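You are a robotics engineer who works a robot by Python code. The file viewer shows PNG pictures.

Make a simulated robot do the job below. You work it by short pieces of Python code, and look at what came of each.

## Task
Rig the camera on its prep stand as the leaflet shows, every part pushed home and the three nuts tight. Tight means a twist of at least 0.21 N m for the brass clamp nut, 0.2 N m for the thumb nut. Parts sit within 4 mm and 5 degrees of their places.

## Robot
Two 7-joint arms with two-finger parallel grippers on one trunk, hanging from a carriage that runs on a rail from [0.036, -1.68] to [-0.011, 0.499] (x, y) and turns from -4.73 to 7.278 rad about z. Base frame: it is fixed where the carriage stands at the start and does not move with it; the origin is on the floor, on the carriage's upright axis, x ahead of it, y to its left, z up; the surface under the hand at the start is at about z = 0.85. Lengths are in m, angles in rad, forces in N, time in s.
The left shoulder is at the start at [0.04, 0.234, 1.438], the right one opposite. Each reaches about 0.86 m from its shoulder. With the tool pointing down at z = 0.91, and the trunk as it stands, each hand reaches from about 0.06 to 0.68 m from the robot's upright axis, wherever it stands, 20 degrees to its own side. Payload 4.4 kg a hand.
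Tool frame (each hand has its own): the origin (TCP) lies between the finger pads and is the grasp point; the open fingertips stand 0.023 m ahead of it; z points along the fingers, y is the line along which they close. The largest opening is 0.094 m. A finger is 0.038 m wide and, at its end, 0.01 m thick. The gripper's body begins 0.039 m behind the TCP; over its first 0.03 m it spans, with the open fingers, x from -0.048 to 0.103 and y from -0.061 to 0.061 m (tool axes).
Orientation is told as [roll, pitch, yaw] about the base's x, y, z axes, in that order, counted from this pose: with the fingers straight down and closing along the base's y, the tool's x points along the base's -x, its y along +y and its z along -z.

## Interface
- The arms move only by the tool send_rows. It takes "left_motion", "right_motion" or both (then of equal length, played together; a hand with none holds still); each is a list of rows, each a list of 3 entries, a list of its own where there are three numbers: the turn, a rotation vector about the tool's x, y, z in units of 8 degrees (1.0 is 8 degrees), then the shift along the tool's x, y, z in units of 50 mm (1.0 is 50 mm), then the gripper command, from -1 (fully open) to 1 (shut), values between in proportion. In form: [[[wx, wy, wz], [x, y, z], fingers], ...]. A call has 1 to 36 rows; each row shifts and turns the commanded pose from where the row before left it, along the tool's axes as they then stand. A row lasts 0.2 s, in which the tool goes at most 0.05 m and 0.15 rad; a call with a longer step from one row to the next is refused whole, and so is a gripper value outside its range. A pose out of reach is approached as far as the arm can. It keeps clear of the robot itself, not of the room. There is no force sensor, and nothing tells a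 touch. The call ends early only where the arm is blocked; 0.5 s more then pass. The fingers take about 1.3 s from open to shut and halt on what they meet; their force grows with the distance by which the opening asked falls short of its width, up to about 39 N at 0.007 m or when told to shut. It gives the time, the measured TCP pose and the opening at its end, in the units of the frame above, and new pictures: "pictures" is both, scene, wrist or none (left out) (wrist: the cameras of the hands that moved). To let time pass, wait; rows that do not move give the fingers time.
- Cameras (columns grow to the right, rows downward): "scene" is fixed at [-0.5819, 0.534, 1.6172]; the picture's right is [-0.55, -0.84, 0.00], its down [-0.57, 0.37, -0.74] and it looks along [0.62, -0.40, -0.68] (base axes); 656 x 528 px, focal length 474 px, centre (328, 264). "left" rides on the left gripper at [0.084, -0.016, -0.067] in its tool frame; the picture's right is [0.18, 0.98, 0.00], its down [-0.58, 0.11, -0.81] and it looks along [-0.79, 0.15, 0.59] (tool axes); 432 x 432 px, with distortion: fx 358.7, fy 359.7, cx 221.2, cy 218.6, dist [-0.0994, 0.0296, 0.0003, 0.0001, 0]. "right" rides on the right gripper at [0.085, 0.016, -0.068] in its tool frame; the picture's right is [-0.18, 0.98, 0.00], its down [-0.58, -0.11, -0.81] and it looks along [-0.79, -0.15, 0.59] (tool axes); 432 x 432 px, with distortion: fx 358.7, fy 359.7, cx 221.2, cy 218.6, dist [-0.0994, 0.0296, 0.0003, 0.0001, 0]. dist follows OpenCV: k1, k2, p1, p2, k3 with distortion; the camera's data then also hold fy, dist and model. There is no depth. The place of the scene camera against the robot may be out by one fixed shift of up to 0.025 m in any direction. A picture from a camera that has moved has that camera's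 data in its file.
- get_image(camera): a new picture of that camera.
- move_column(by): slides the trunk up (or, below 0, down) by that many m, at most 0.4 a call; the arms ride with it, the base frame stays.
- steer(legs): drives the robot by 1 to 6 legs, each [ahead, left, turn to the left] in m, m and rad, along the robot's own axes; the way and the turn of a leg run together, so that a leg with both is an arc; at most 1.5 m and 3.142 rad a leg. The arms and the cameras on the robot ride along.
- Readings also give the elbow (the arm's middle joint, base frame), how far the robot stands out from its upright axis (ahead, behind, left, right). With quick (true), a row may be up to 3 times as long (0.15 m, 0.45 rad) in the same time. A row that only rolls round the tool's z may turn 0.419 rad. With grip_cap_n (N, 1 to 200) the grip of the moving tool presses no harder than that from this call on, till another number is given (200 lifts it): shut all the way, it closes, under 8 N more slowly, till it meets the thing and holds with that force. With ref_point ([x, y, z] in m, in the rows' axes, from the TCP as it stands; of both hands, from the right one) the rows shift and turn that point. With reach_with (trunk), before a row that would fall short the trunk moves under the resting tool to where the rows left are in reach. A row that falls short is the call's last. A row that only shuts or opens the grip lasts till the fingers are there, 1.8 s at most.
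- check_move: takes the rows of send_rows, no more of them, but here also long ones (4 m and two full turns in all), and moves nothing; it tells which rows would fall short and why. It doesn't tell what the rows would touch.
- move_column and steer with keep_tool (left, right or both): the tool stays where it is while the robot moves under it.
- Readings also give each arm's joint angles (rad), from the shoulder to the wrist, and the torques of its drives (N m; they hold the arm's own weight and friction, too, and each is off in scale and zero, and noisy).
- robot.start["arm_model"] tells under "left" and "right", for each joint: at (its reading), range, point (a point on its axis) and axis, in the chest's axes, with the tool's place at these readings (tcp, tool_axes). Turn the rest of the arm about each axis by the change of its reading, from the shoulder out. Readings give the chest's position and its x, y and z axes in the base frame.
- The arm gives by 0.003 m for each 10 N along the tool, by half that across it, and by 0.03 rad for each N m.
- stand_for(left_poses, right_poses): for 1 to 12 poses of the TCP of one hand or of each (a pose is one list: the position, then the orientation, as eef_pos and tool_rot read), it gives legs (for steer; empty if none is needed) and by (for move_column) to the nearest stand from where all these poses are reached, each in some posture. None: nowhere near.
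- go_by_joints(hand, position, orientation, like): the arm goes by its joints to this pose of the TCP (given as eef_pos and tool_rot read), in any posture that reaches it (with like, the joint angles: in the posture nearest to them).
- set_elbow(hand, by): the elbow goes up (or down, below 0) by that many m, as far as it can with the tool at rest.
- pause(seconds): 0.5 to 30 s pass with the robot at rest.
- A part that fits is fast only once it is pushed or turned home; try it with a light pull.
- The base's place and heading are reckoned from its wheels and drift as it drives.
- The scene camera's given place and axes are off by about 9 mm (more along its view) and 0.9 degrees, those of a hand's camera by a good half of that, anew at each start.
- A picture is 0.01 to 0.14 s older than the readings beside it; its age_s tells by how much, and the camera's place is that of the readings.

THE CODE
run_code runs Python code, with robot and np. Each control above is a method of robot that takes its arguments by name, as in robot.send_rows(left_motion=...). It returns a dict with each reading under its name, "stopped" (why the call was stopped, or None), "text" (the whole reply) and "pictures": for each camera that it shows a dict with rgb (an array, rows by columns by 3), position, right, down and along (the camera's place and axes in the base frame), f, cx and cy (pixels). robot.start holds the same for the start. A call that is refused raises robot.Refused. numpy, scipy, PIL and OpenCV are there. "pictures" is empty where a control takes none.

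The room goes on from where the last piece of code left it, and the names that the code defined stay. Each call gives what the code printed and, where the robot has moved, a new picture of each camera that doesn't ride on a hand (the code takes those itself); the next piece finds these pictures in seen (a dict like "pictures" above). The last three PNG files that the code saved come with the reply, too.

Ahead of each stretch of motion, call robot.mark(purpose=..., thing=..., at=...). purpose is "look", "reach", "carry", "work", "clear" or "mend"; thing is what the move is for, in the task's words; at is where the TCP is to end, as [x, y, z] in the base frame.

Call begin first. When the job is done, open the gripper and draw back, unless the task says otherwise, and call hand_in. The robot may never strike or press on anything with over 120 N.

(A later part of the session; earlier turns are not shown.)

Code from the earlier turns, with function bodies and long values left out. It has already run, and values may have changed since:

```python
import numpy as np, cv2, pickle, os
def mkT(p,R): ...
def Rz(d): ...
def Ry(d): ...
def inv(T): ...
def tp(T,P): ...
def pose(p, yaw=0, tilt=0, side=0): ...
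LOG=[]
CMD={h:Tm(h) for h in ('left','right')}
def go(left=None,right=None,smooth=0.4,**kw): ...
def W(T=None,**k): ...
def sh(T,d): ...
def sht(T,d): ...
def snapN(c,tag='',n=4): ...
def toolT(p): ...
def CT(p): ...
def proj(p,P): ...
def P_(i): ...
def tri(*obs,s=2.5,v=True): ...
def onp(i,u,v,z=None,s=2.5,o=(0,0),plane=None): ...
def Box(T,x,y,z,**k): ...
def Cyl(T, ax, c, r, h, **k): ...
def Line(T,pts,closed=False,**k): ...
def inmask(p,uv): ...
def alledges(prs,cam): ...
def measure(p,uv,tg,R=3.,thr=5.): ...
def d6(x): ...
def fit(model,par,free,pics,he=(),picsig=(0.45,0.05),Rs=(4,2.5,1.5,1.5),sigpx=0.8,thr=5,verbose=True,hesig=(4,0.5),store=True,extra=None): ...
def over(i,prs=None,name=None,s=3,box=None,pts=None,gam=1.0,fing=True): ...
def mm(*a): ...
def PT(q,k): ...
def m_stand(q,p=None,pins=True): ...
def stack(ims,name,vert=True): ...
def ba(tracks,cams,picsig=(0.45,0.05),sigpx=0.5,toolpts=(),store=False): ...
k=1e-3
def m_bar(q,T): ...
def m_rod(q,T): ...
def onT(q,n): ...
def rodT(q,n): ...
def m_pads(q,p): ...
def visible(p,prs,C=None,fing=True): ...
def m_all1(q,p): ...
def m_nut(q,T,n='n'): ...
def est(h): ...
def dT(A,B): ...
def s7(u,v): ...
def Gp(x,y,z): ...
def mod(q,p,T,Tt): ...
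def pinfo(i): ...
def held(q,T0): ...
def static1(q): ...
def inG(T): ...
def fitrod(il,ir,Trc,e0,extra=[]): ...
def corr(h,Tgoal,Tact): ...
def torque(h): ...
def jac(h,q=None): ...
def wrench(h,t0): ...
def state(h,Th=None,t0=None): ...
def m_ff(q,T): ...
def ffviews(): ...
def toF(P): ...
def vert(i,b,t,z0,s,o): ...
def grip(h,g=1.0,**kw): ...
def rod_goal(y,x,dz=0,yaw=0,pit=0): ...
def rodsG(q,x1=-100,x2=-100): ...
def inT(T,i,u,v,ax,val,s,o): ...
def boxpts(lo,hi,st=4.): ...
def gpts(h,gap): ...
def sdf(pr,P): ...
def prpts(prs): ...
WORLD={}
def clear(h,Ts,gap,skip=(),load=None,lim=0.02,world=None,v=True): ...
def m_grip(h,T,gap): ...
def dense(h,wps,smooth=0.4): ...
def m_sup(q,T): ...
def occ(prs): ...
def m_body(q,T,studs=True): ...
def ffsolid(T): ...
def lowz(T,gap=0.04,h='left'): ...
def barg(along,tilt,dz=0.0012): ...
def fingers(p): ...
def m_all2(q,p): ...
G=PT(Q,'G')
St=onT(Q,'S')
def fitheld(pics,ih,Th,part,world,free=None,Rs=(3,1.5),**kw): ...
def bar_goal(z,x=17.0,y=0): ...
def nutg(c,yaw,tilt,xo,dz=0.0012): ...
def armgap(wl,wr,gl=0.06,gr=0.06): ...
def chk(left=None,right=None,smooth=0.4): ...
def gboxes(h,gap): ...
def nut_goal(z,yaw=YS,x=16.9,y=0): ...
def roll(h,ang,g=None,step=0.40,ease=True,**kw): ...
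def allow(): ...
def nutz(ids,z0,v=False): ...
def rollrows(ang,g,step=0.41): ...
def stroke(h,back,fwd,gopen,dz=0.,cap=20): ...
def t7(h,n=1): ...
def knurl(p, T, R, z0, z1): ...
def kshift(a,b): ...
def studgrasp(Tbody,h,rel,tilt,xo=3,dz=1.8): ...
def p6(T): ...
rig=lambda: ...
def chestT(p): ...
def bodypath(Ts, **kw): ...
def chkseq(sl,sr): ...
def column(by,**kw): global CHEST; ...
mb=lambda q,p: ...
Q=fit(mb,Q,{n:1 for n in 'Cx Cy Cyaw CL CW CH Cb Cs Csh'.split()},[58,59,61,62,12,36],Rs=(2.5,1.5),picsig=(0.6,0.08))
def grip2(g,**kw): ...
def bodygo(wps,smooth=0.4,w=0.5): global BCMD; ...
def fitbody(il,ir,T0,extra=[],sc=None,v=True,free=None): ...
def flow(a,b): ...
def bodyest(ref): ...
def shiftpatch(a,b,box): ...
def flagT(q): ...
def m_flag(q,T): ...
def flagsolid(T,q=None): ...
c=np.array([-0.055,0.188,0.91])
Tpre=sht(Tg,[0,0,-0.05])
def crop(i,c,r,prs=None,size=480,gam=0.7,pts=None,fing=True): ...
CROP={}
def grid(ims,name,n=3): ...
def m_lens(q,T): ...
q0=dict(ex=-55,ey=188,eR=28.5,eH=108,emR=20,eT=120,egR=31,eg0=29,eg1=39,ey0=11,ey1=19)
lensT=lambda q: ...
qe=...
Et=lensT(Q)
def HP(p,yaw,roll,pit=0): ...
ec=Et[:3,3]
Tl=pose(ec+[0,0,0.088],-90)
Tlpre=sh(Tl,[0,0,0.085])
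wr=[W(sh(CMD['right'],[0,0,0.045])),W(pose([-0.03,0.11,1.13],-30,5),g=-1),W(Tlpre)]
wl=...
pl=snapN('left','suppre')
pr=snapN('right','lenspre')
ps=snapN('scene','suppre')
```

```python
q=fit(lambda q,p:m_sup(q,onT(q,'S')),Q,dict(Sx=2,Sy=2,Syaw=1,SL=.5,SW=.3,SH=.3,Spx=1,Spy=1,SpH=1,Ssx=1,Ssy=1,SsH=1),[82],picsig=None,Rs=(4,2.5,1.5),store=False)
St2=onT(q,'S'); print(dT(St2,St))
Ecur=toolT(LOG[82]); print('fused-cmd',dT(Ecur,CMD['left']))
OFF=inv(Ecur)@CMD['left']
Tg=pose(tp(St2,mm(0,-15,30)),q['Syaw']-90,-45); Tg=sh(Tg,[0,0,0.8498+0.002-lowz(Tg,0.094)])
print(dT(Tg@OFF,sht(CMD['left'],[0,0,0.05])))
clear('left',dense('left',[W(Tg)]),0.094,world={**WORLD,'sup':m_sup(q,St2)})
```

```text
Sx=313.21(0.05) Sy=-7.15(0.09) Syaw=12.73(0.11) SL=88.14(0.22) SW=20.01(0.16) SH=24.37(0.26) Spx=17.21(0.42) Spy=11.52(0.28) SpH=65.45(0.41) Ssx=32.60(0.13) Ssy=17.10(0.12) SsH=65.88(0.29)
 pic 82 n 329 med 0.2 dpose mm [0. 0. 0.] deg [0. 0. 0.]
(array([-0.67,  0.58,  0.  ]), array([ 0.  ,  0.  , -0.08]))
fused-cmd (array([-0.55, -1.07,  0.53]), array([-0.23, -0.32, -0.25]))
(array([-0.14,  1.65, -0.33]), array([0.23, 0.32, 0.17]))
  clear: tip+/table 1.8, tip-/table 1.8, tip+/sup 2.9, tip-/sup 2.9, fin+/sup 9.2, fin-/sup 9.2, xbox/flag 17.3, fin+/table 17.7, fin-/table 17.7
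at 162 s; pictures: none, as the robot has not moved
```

```python
robot.mark(purpose='reach',thing='lens support',at=Tg[:3,3].tolist())
Tc=Tg.copy(); Tc[:3,3]+=mm(0.3,0.3,-0.2); Tc[:3,:3]=(Tg@OFF)[:3,:3]
go([W(Tc,v=0.08)]); t0L=torque('left')
grip('left',1.0)
pl=snapN('left','supgrip'); print(pl['id'],dT(toolT(pl),Tg))
Q.update({a:q[a] for a in('SL','SW','SH','Spx','Spy','Ssx','Ssy')}); Q['SpH']=62.; Q['SsH']=66.
q2=fit(lambda q,p:m_sup(q,onT(q,'S')),{**q,'SpH':62.},dict(Sx=2,Sy=2,Syaw=1,SH=.3,SsH=1,Ssx=1,Ssy=1),[pl['id']],picsig=None,Rs=(4,2.5,1.5),store=False)
over(pl,m_sup(q2,onT(q2,'S'))+rig(),'a.png',s=4)
```

```text
left pos [ 0.3179 -0.0205  0.8806] err mm [ 1.1  1.  -0.7] deg [-0.11 -0.2   0.21] gap 0.094 q [ 0.4   0.53 -1.04  0.87  1.27 -1.55  0.41]
left gap 0.0873
85 (array([ 1.17,  0.68, -1.19]), array([0.11, 0.09, 0.4 ]))
Sx=314.44(0.16) Sy=-6.78(0.08) Syaw=13.07(0.17) SH=24.31(0.29) SsH=64.86(0.76) Ssx=32.39(0.32) Ssy=16.37(0.16)
 pic 85 n 111 med 0.27 dpose mm [0. 0. 0.] deg [0. 0. 0.]
at 165 s; pictures: scene, a.png
```

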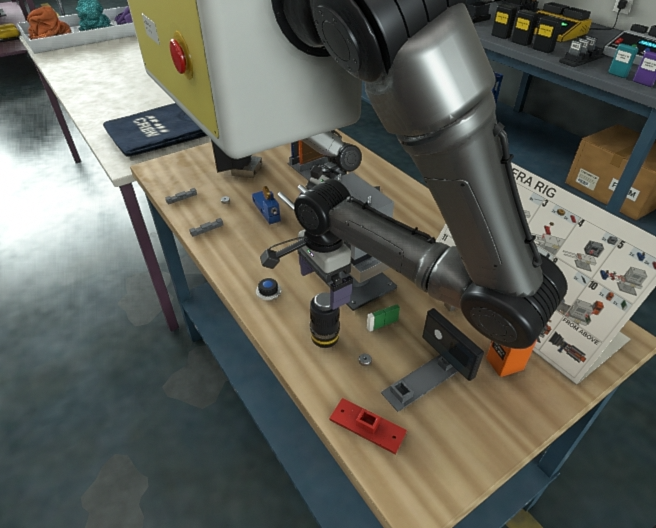

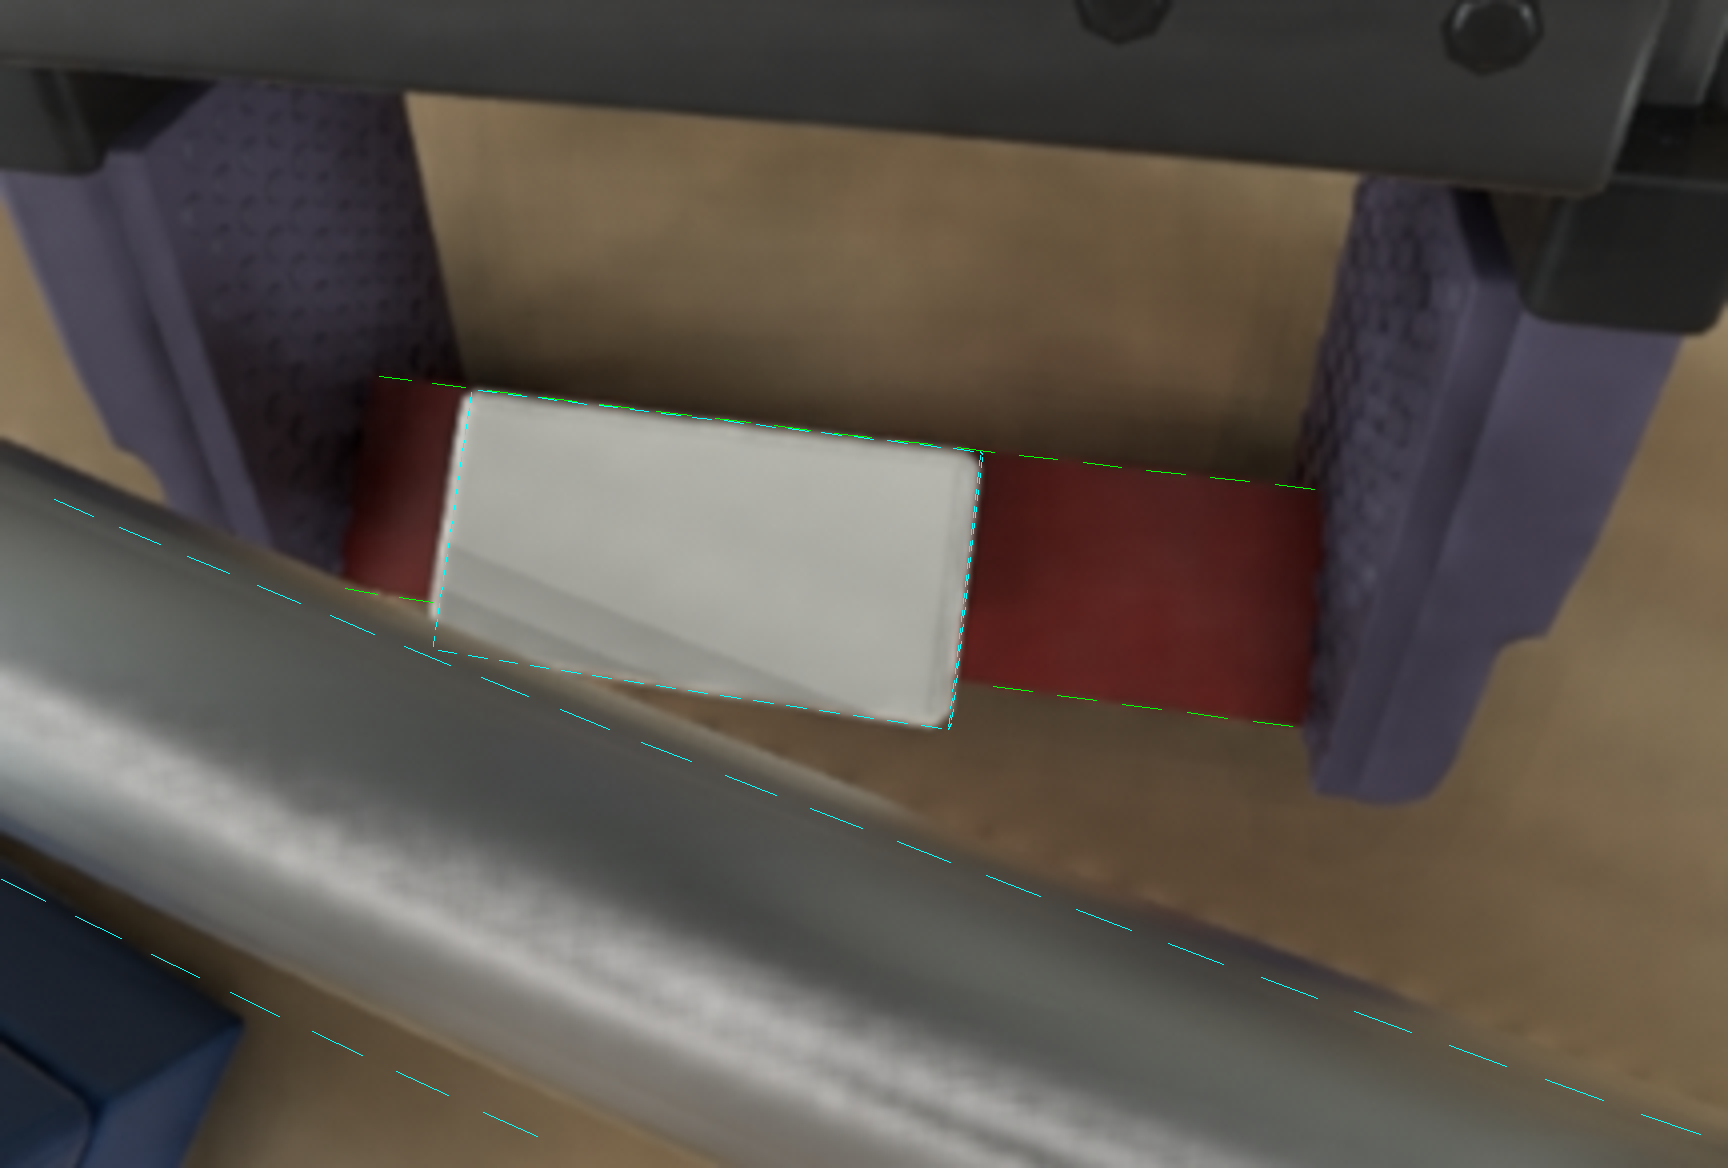

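```python
Q.update(SsH=65.2,SpH=61.5,Ssx=32.4,Ssy=16.4)
ThS=inv(toolT(LOG[85]))@onT(q2,'S')
def supg(x,y=0,z=0): return G@mkT(mm(x,y,-17.8-12.2+z),Rz(90))@inv(ThS)
T0=CMD['left']
w1=sh(T0,mm(6,-28,9)); w2=pose([0.352,-0.078,0.955],-55,-45); w3=pose([0.395,-0.03,0.985],-15,-45); w4=supg(227,-6,16); w5=supg(217.5)
wl=[W(w1,v=0.08),W(w2,v=0.15),W(w3),W(w4,v=0.12),W(w5,v=0.05)]
clear('left',dense('left',wl)[2:],0.087,skip=('sup',),load=m_sup(Q,ThS)[:3],lim=0.03)
clear('left',[supg(x) for x in (217.5,210,200,150,100,60,50,46)],0.087,skip=('sup',),lim=0.02)
chk(wl+[W(supg(48))])
```

```text
clear: xbox/filters -2.5, body/filters -0.2, tip+/ff 3.7, wrist/filters 5.1, fin+/ff 6.0, LOAD/ff 6.3, LOAD/rods 7.5, tip+/rods 12.0, tip-/rods 12.2
  clear: tip+/bar -0.6, tip-/bar -0.3, tip+/ff 3.7, tip+/rods 5.9, fin+/ff 6.0, tip-/rods 6.1, fin+/rods 6.6, fin-/rods 6.8, xbox/rods 12.5
21 rows: every row is in reach
at 165 s; pictures: scene
```

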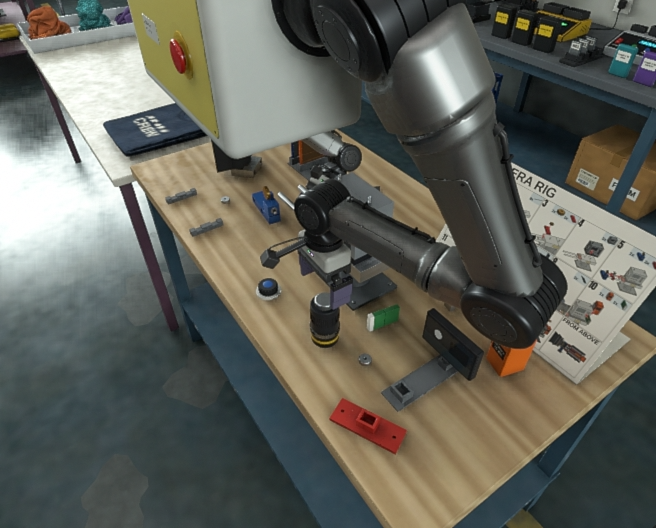

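```python
def seeing(c,maxd=0.9):
    o=[]
    for i,p in enumerate(LOG):
        if p['cam']=='scene': continue
        uv=proj(p,np.array(c)); C=CT(p); d=np.array(c)-C[:3,3]
        if inmask(p,uv)[0] and d@C[:3,2]>0.5*np.linalg.norm(d) and np.linalg.norm(d)<maxd: o.append((i,round(float(np.linalg.norm(d)),2)))
    return o
print(WORLD['filters'],WORLD['matte'])
print(seeing([0.53,-0.15,0.92])); print(seeing([0.63,0.03,0.94]))
over(2,None,'a.png',s=4,gam=0.6); over(1,None,'b.png',s=4,gam=0.6); over(3,None,'c.png',s=4,gam=0.6)
```

```text
[{'t': 'box', 'T': array([[1., 0., 0., 0.],
       [0., 1., 0., 0.],
       [0., 0., 1., 0.],
       [0., 0., 0., 1.]]), 'lo': array([ 0.46, -0.21,  0.85]), 'hi': array([ 0.6 , -0.08,  1.  ])}] [{'t': 'box', 'T': array([[1., 0., 0., 0.],
       [0., 1., 0., 0.],
       [0., 0., 1., 0.],
       [0., 0., 0., 1.]]), 'lo': array([ 0.56, -0.05,  0.85]), 'hi': array([0.73, 0.13, 1.04])}]
[(2, 0.39), (3, 0.51), (12, 0.63), (15, 0.63), (17, 0.63), (19, 0.63), (21, 0.63), (23, 0.63), (25, 0.63), (27, 0.71), (30, 0.71), (32, 0.71), (34, 0.71), (36, 0.77), (41, 0.77), (44, 0.77), (46, 0.77), (57, 0.77), (59, 0.74)]
[(2, 0.36), (3, 0.45), (27, 0.76), (30, 0.76), (32, 0.76), (34, 0.76), (36, 0.83), (41, 0.83), (44, 0.83), (46, 0.83), (57, 0.83), (59, 0.83), (70, 0.74), (73, 0.73), (76, 0.74)]
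at 165 s; pictures: a.png, b.png, c.png
```

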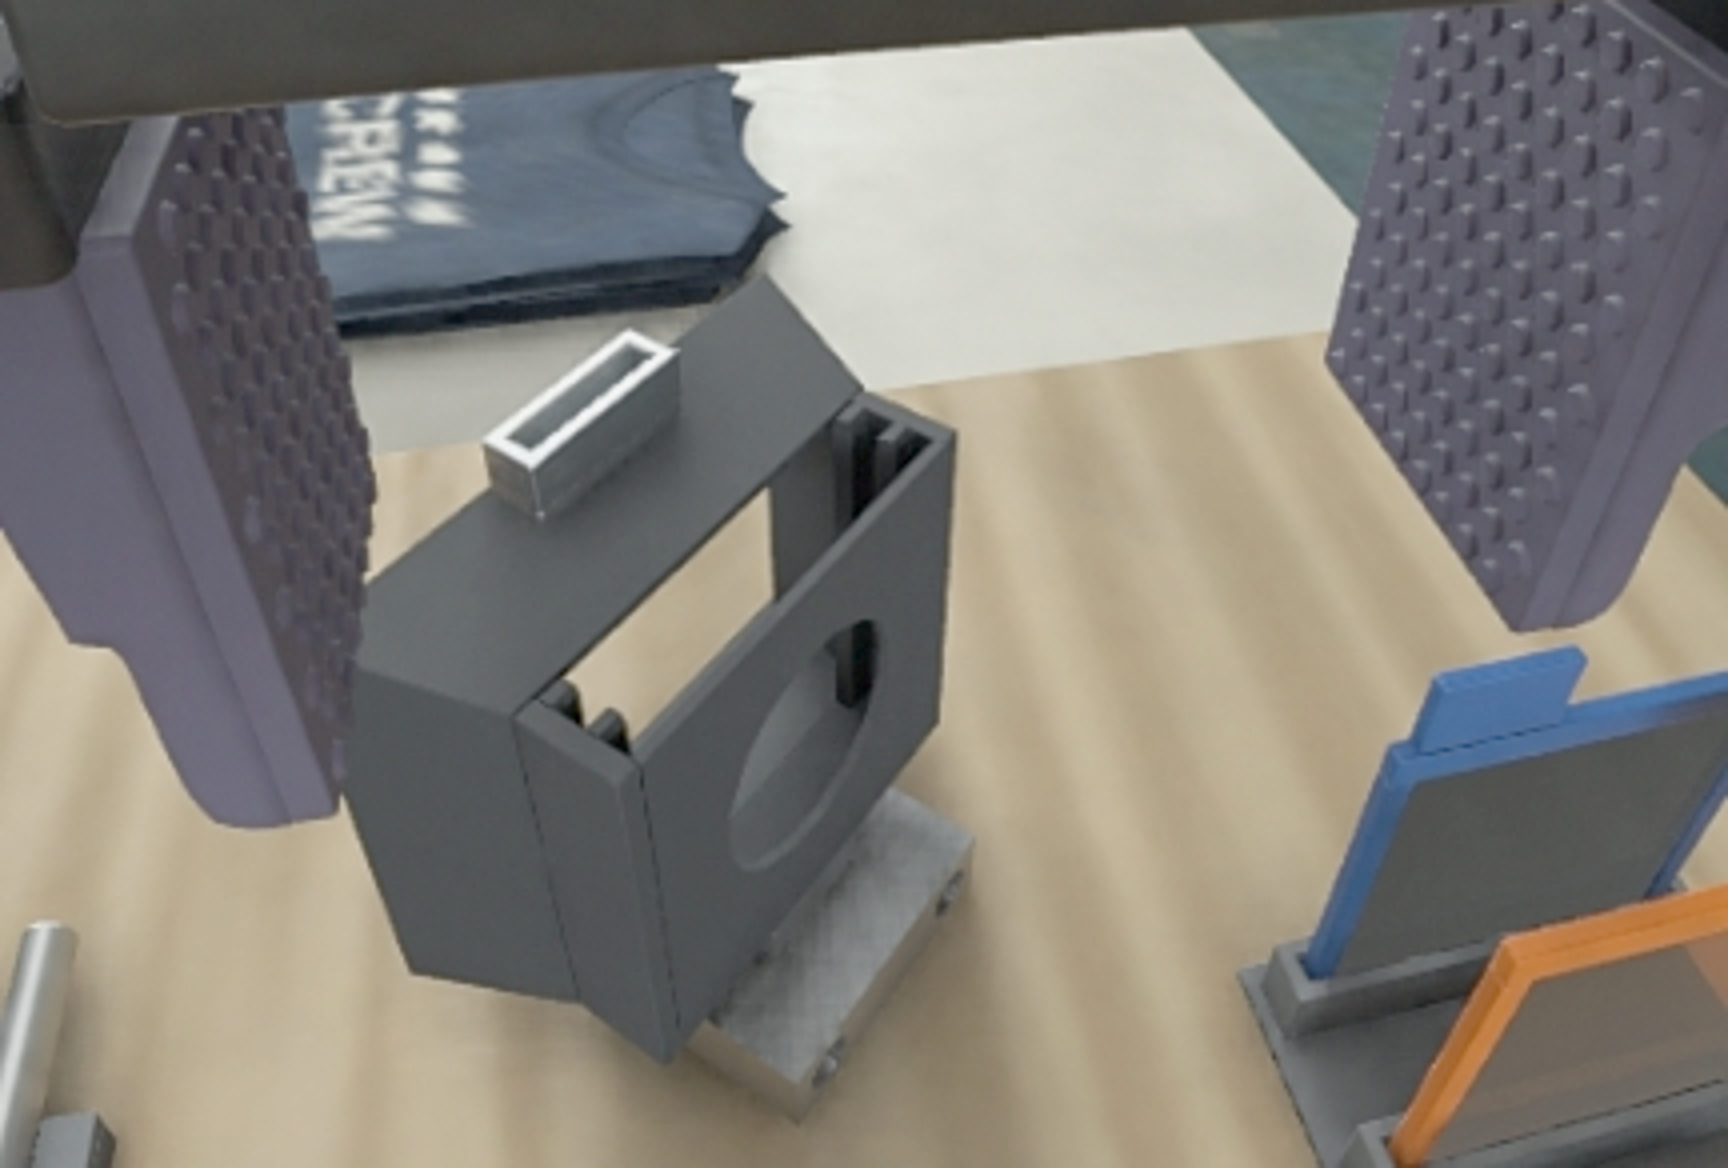

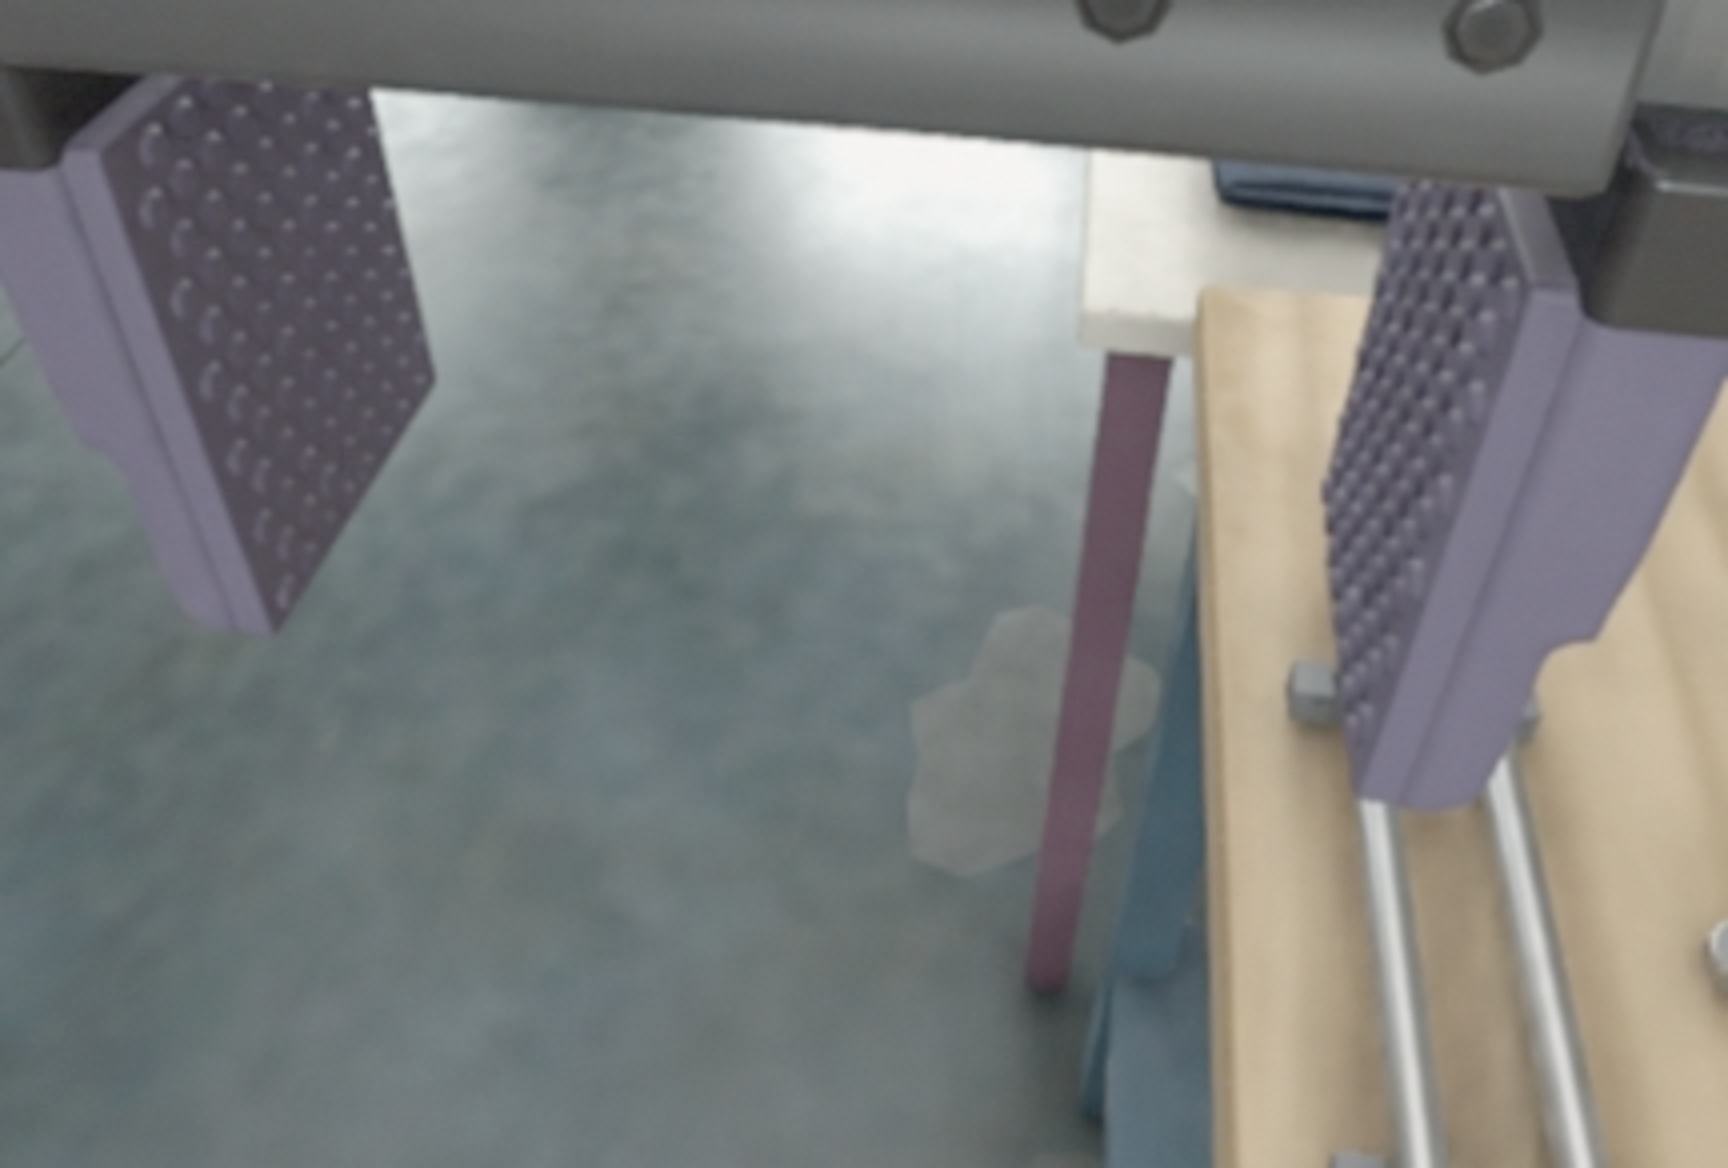

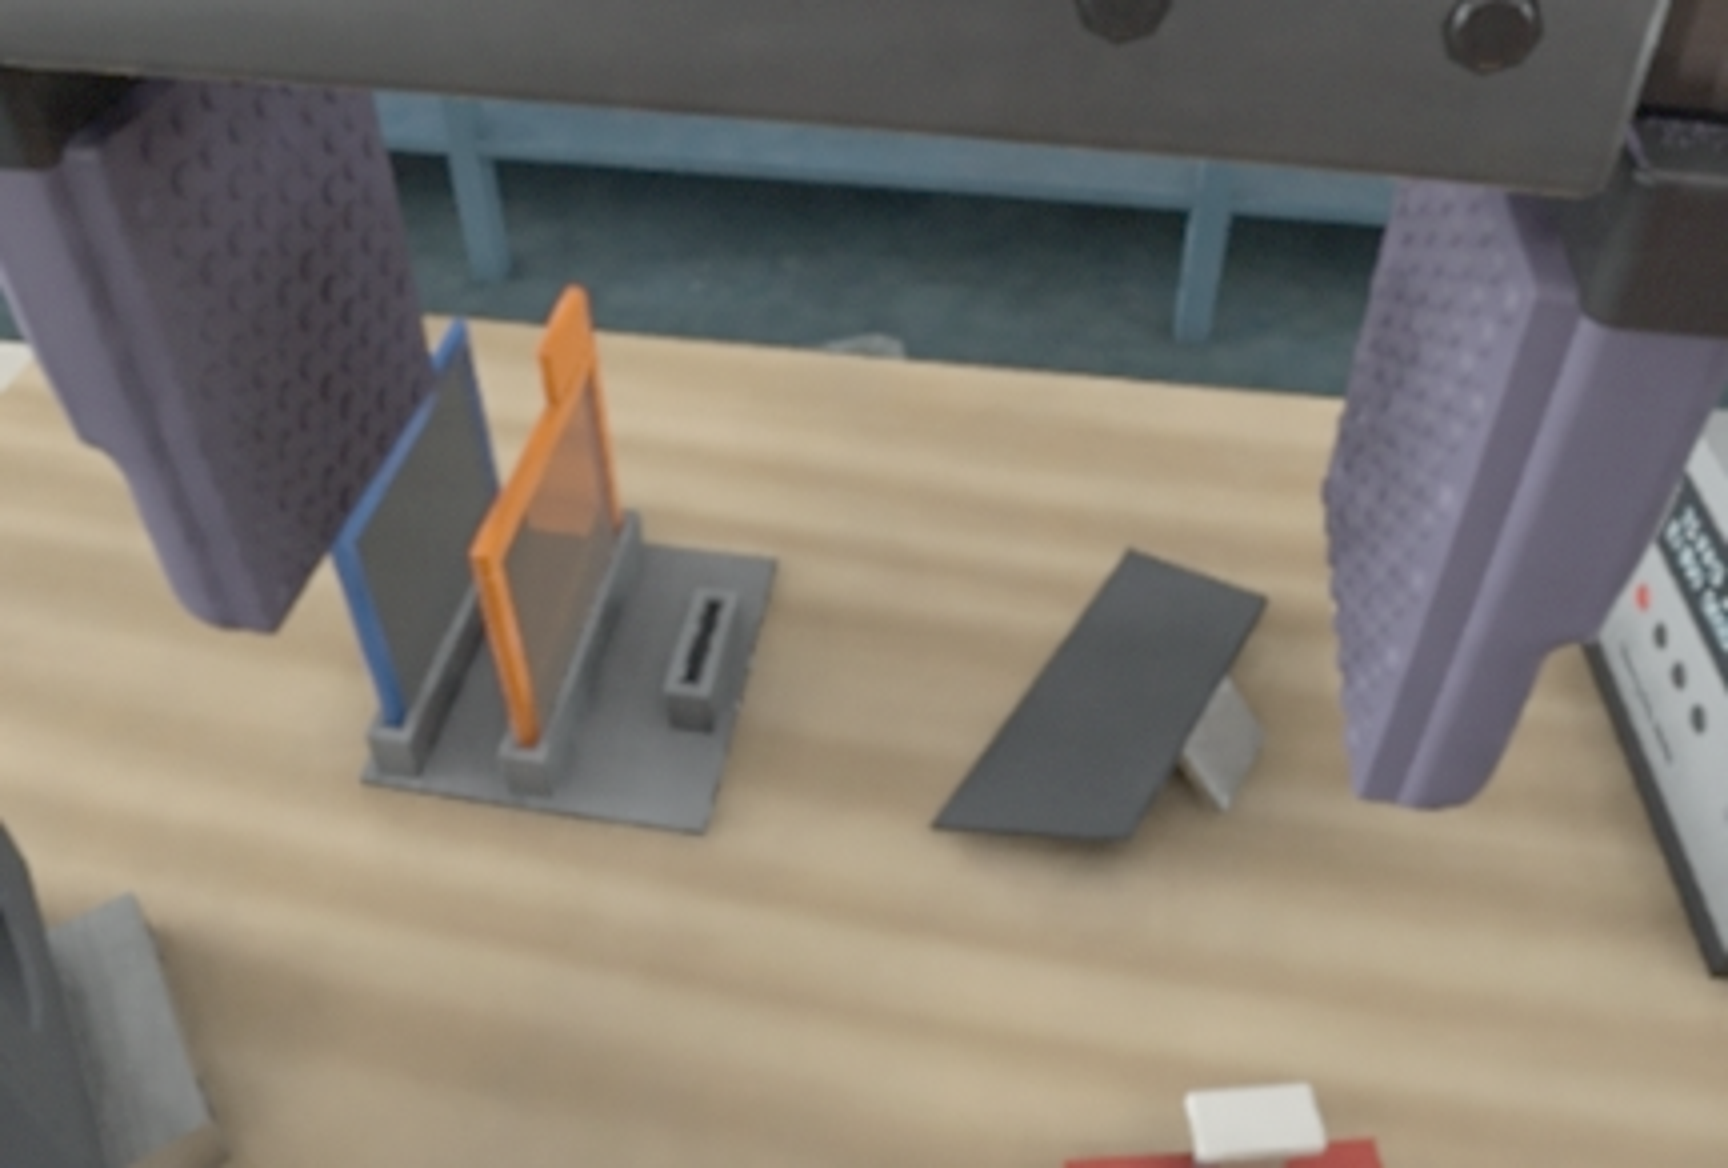

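```python
o=(0,140)
print('orange top +y corner',tri((2,1503,940,4,o),(3,483,555,4,o)))
print('blue top +y corner',tri((2,1390,762,4,o),(3,343,548,4,o)))
print('rack corner',tri((2,1238,975,4,o),(3,362,780,4,o)))
for n,uv in dict(a=(362,780),b=(703,830),c=(778,560)).items(): print(n,onp(3,*uv,0.852,4,o))
print('foot top corner',tri((2,973,838,4,o),(3,133,895,4,o)))
for n,uv in dict(footbot=(802,1120),hoodbot=(410,970)).items(): print(n,onp(2,*uv,0.85,4,o))
grid([crop(i,[0.55,-0.19,0.92],0.11,size=640,gam=0.6) for i in (12,27,59,0,60)]+[crop(3,[0.55,-0.19,0.92],0.11,size=640,gam=0.6)],'a.png')
grid([crop(i,[0.65,0.03,0.93],0.13,size=640,gam=0.6) for i in (27,59,70,0,60,12)],'b.png')
```

```text
[ 0.5515 -0.1102  0.9736] miss mm [1.8, 1.8]
orange top +y corner [ 0.5515 -0.1102  0.9736]
[ 0.6003 -0.1112  0.9667] miss mm [1.6, 1.6]
blue top +y corner [ 0.6003 -0.1112  0.9667]
[ 0.6122 -0.0981  0.8578] miss mm [0.1, 0.1]
rack corner [ 0.6122 -0.0981  0.8578]
a [ 0.6151 -0.1016  0.852 ]
b [ 0.4879 -0.1053  0.852 ]
c [ 0.4896 -0.2346  0.852 ]
[ 0.6608 -0.033   0.8718] miss mm [0.2, 0.2]
foot top corner [ 0.6608 -0.033   0.8718]
footbot [0.5998 0.028  0.85  ]
hoodbot [0.6606 0.1325 0.85  ]
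at 165 s; pictures: a.png, b.png
```

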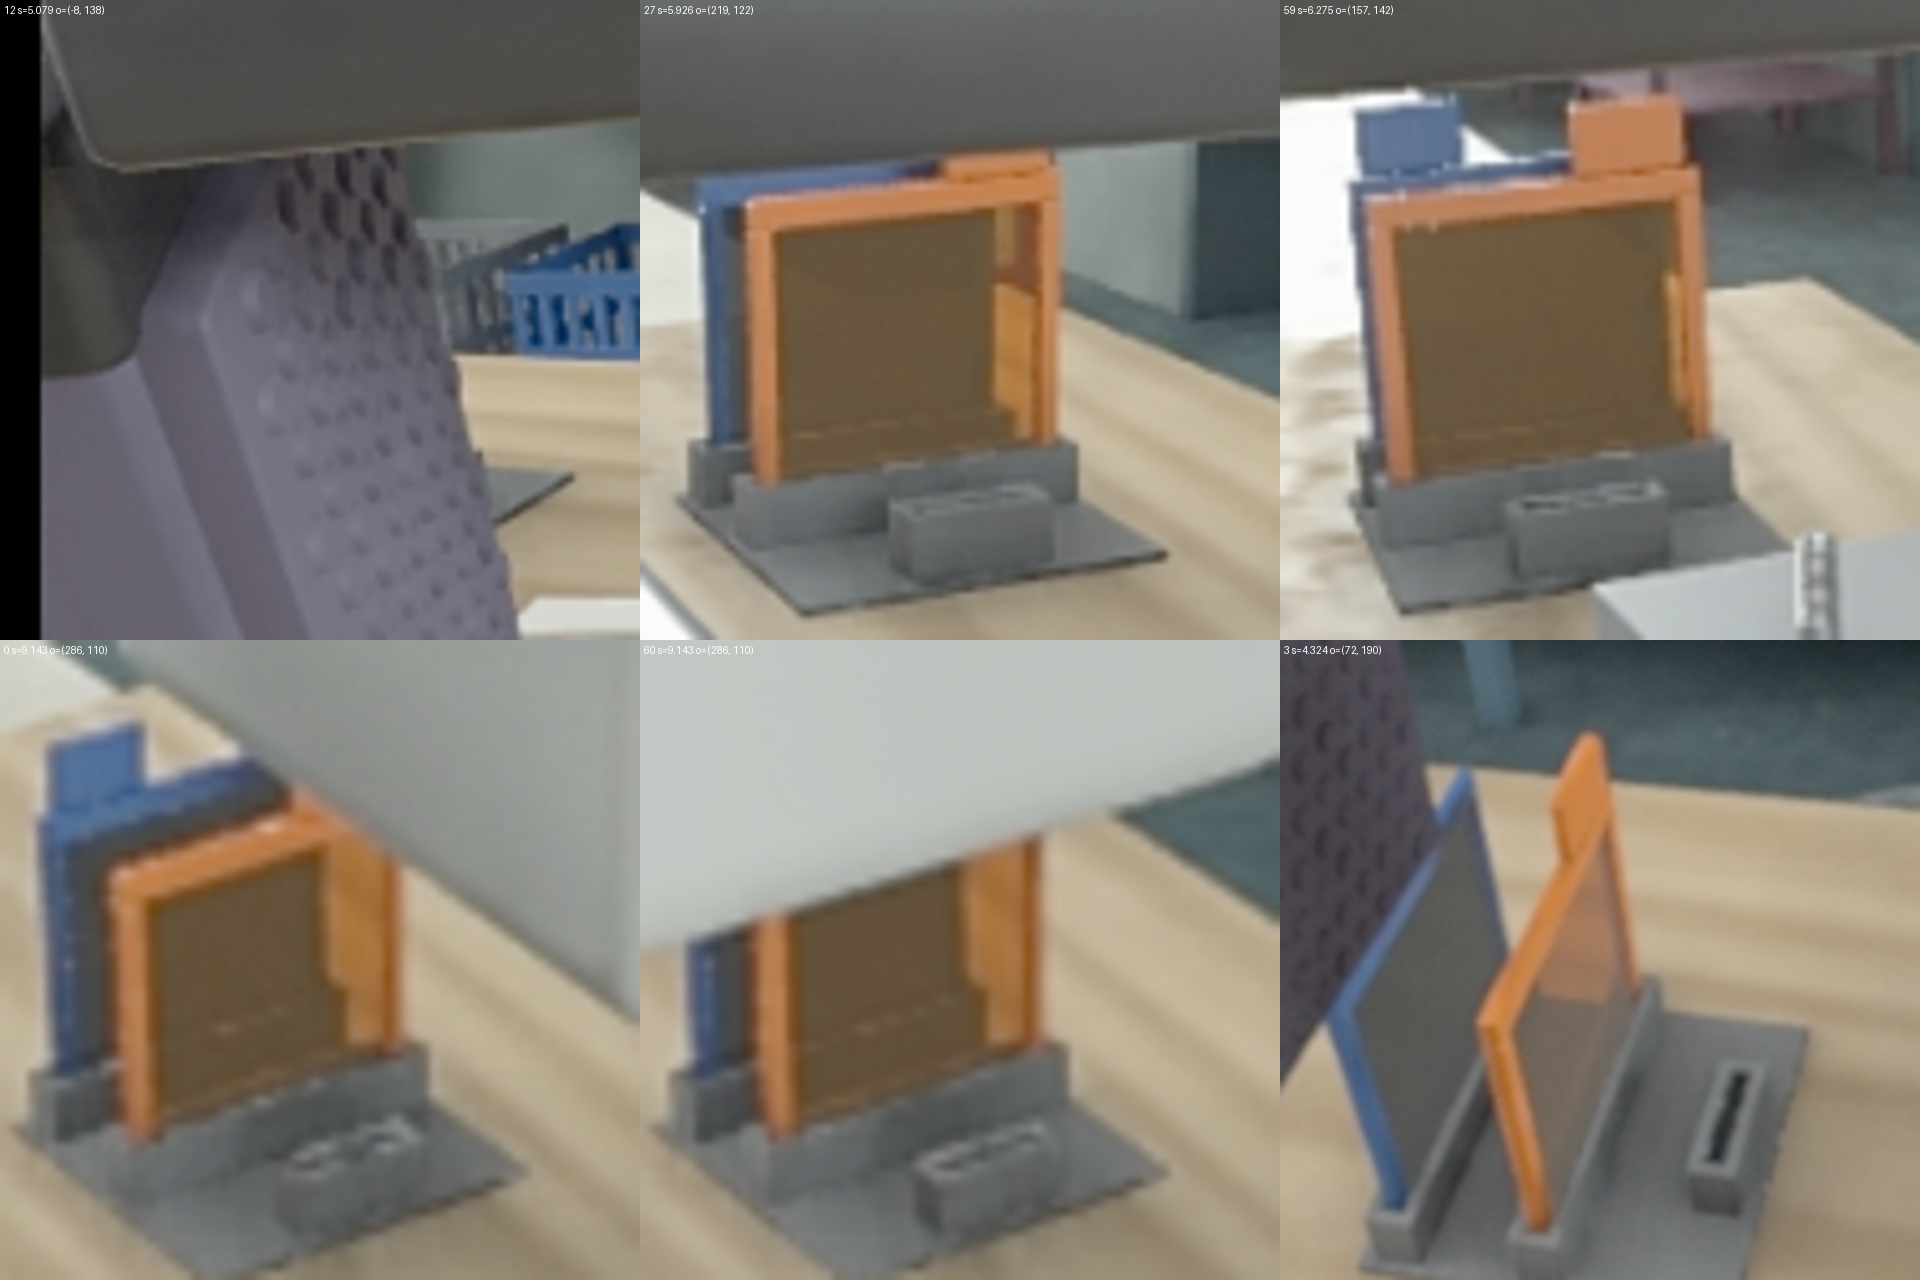

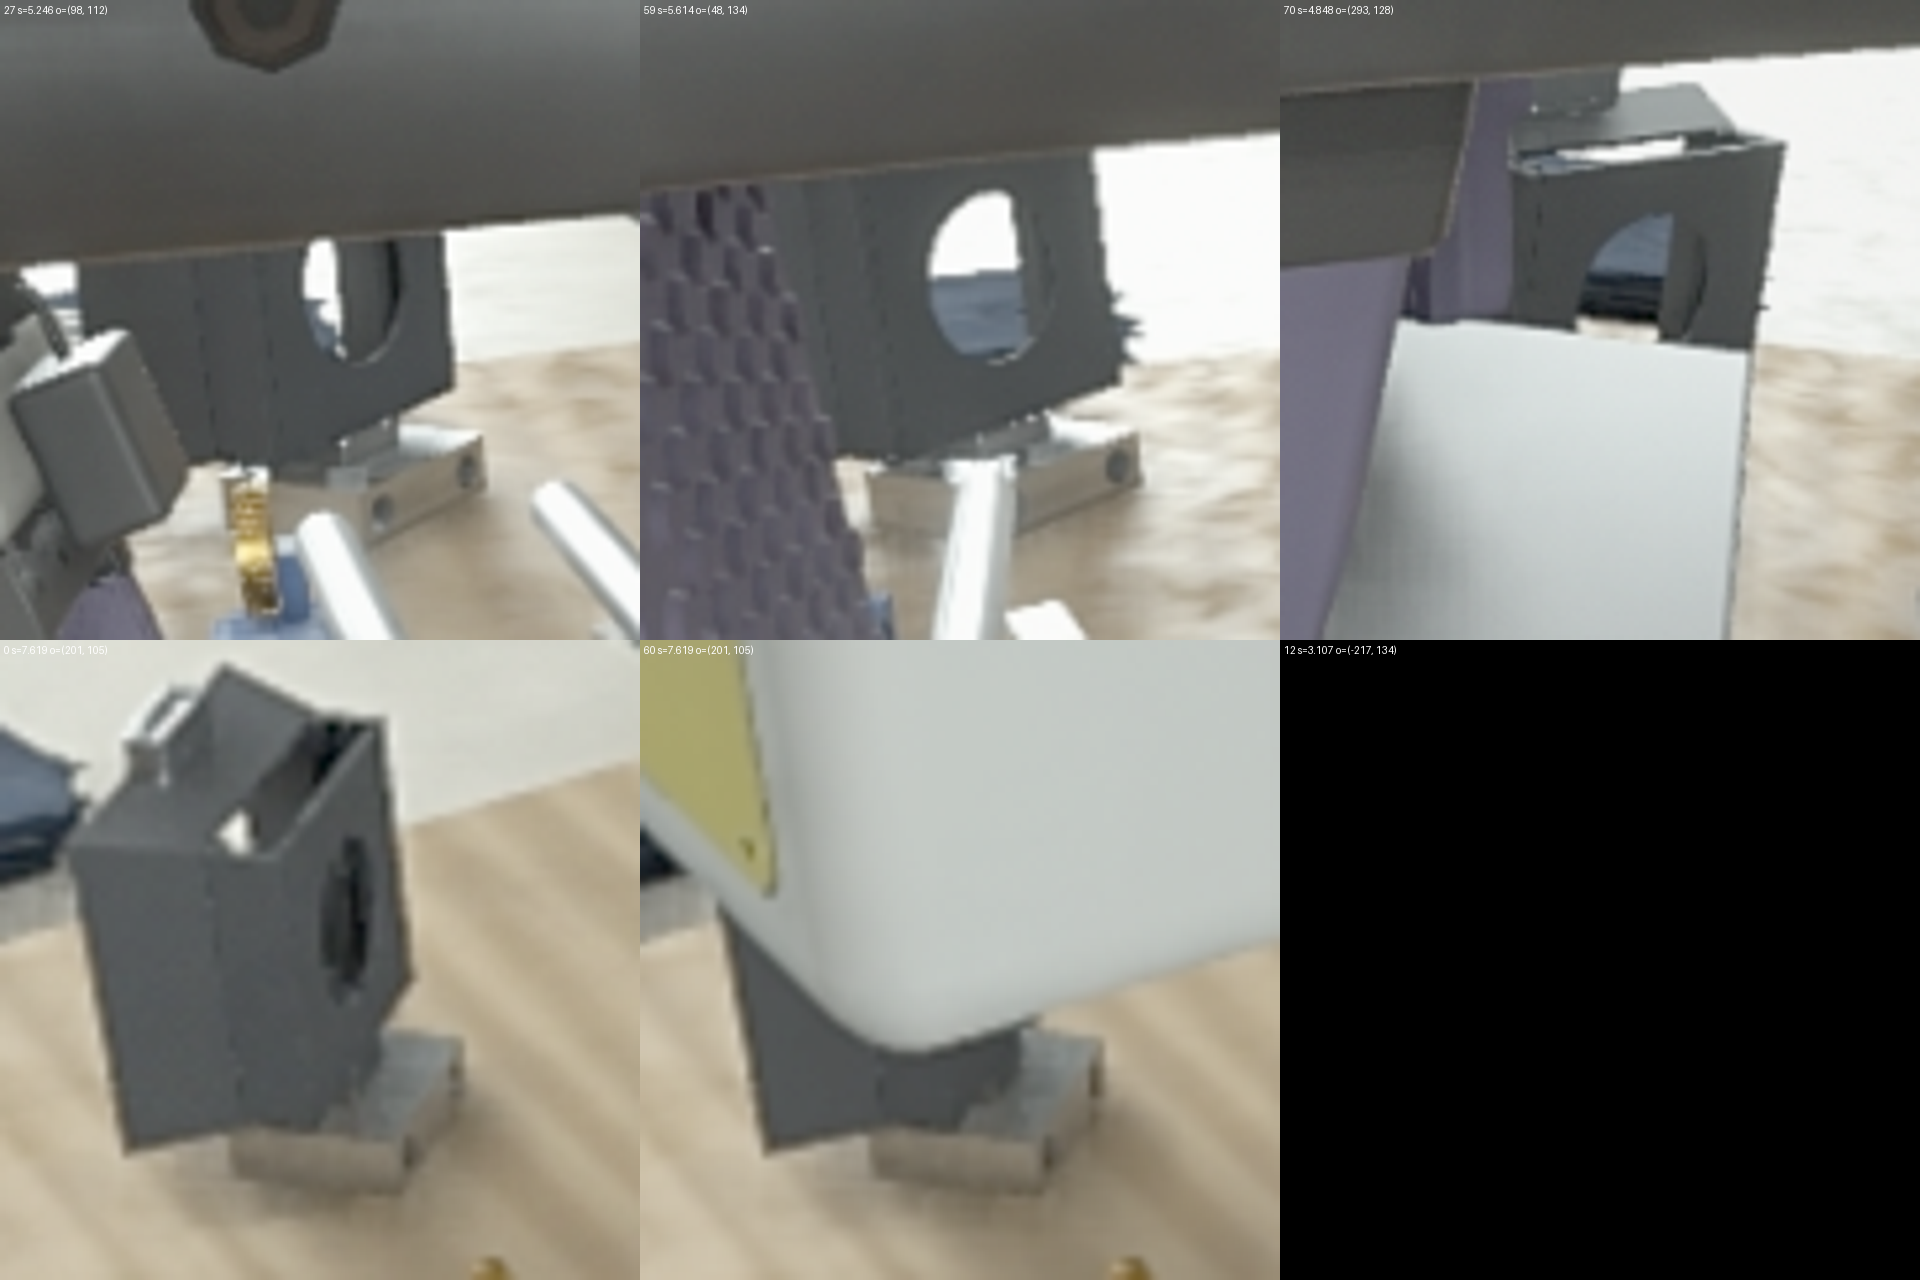

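```python
def m_filt(q,T,side):
    t=q['it']/2*k; w=q['iw']/2*k; H=q['iH']*k; b=q['ib']*k; ty=sorted((side*q['iy0']*k,side*q['iy1']*k))
    o=[Box(T,(-t,t),(-w,w),(0,H)),Box(T,(-t,t),ty,(H,q['iT']*k),skip=('-z',))]
    o+=[dict(Line(T,[[s*t,-w+b,b],[s*t,w-b,b],[s*t,w-b,H-b],[s*t,-w+b,H-b]],closed=True)) for s in(-1,1)]
    return o
def rackT(q): return mkT(mm(q['kx'],q['ky'],Q['tz']),Rz(q['kyaw']))
def filtT(q,n): return rackT(q)@mkT(mm(q[n+'x'],q[n+'y'],q['kt']),Ry(q[n+'p']))
def m_rack(q):
    T=rackT(q); o=[Box(T,(q['kx0']*k,q['kx1']*k),(-q['kW']/2*k,q['kW']/2*k),(0,q['kt']*k))]
    for x in(0,q['kd']): o.append(Box(T,((x-q['ksw']/2)*k,(x+q['ksw']/2)*k),(-q['ksl']/2*k,q['ksl']/2*k),(q['kt']*k,q['ksh']*k)))
    o.append(Box(T,((q['kfx']-q['kfw']/2)*k,(q['kfx']+q['kfw']/2)*k),(-q['kfl']/2*k,q['kfl']/2*k),(q['kt']*k,q['kfh']*k)))
    return o
q0=dict(kx=556,ky=-168.5,kyaw=1.2,kx0=-67,kx1=61,kW=130,kt=2,kd=49,ksw=15,ksl=124,ksh=26,kfx=-52,kfw=15,kfl=52,kfh=24,it=5,iw=112,iH=115,ib=8,iy0=16,iy1=52,iT=142,oox=0,ooy=0,oop=0,bbx=49,bby=0,bbp=0)
mf=lambda q,p:m_rack(q)+m_filt(q,filtT(q,'oo'),-1)+m_filt(q,filtT(q,'bb'),1)
fr={a:3 for a in q0}; fr.update(kyaw=1,kt=.5,oop=1,bbp=1,oox=.5,ooy=.5,bby=.5,it=1)
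qk=fit(mf,q0,fr,[2,3,27,59],picsig=None,Rs=(4,3,2,1.5),store=False)
grid([crop(i,[0.55,-0.17,0.92],0.11,mf(qk,0),size=900,gam=0.6) for i in (2,3,27,59)],'a.png',2)
sc=(7.619,(201,105))
for n,a,b in [('rear top +y',(635,765),(268,218)),('rear top -y',(958,430),(385,78)),('rear bot -y',(940,720),(412,338)),('stage front top +y',(513,716),(212,207)),('hood top -y',(765,272),(224,23)),('hood bot +y',(410,970),(128,513)),('hood top +y',(355,668),(70,210)),('foot bot rear +y',(802,1120),(402,553)),('sock',(537,462),(158,112))]:
    print(n,tri((2,*a,4,o),(0,*b,*sc),v=False).round(4))
```

```text
kx=555.47(0.27) ky=-168.58(0.22) kyaw=1.40(0.13) kx0=-67.80(0.38) kx1=62.96(0.75) kW=133.45(0.52) kt=1.51(0.26) kd=46.73(0.32) ksw=13.39(0.47) ksl=124.34(0.65) ksh=24.90(0.36) kfx=-49.41(0.45) kfw=11.98(0.65) kfl=51.33(1.02) kfh=24.93(0.47) it=5.19(0.20) iw=113.13(0.39) iH=117.83(0.38) ib=7.81(0.25) iy0=15.02(0.53) iy1=51.60(0.46) iT=141.87(0.53) oox=-0.50(0.36) ooy=-0.12(0.27) oop=-0.69(0.21) bbx=48.67(0.53) bby=-0.48(0.33) bbp=-0.16(0.24)
 pic 2 n 413 med 0.31 dpose mm [0. 0. 0.] deg [0. 0. 0.]
 pic 3 n 666 med 0.37 dpose mm [0. 0. 0.] deg [0. 0. 0.]
 pic 27 n 558 med 0.39 dpose mm [0. 0. 0.] deg [0. 0. 0.]
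 pic 59 n 783 med 0.28 dpose mm [0. 0. 0.] deg [0. 0. 0.]
rear top +y [0.612  0.0594 1.0011]
rear top -y [ 0.6924 -0.028   1.0049]
rear bot -y [ 0.6914 -0.0268  0.8909]
stage front top +y [0.62   0.0802 1.0089]
hood top -y [0.7618 0.0103 1.0107]
hood bot +y [0.6429 0.1262 0.8811]
hood top +y [0.651  0.1197 1.0014]
foot bot rear +y [0.5994 0.0293 0.8526]
sock [0.6823 0.073  1.0201]
at 165 s; pictures: a.png
```

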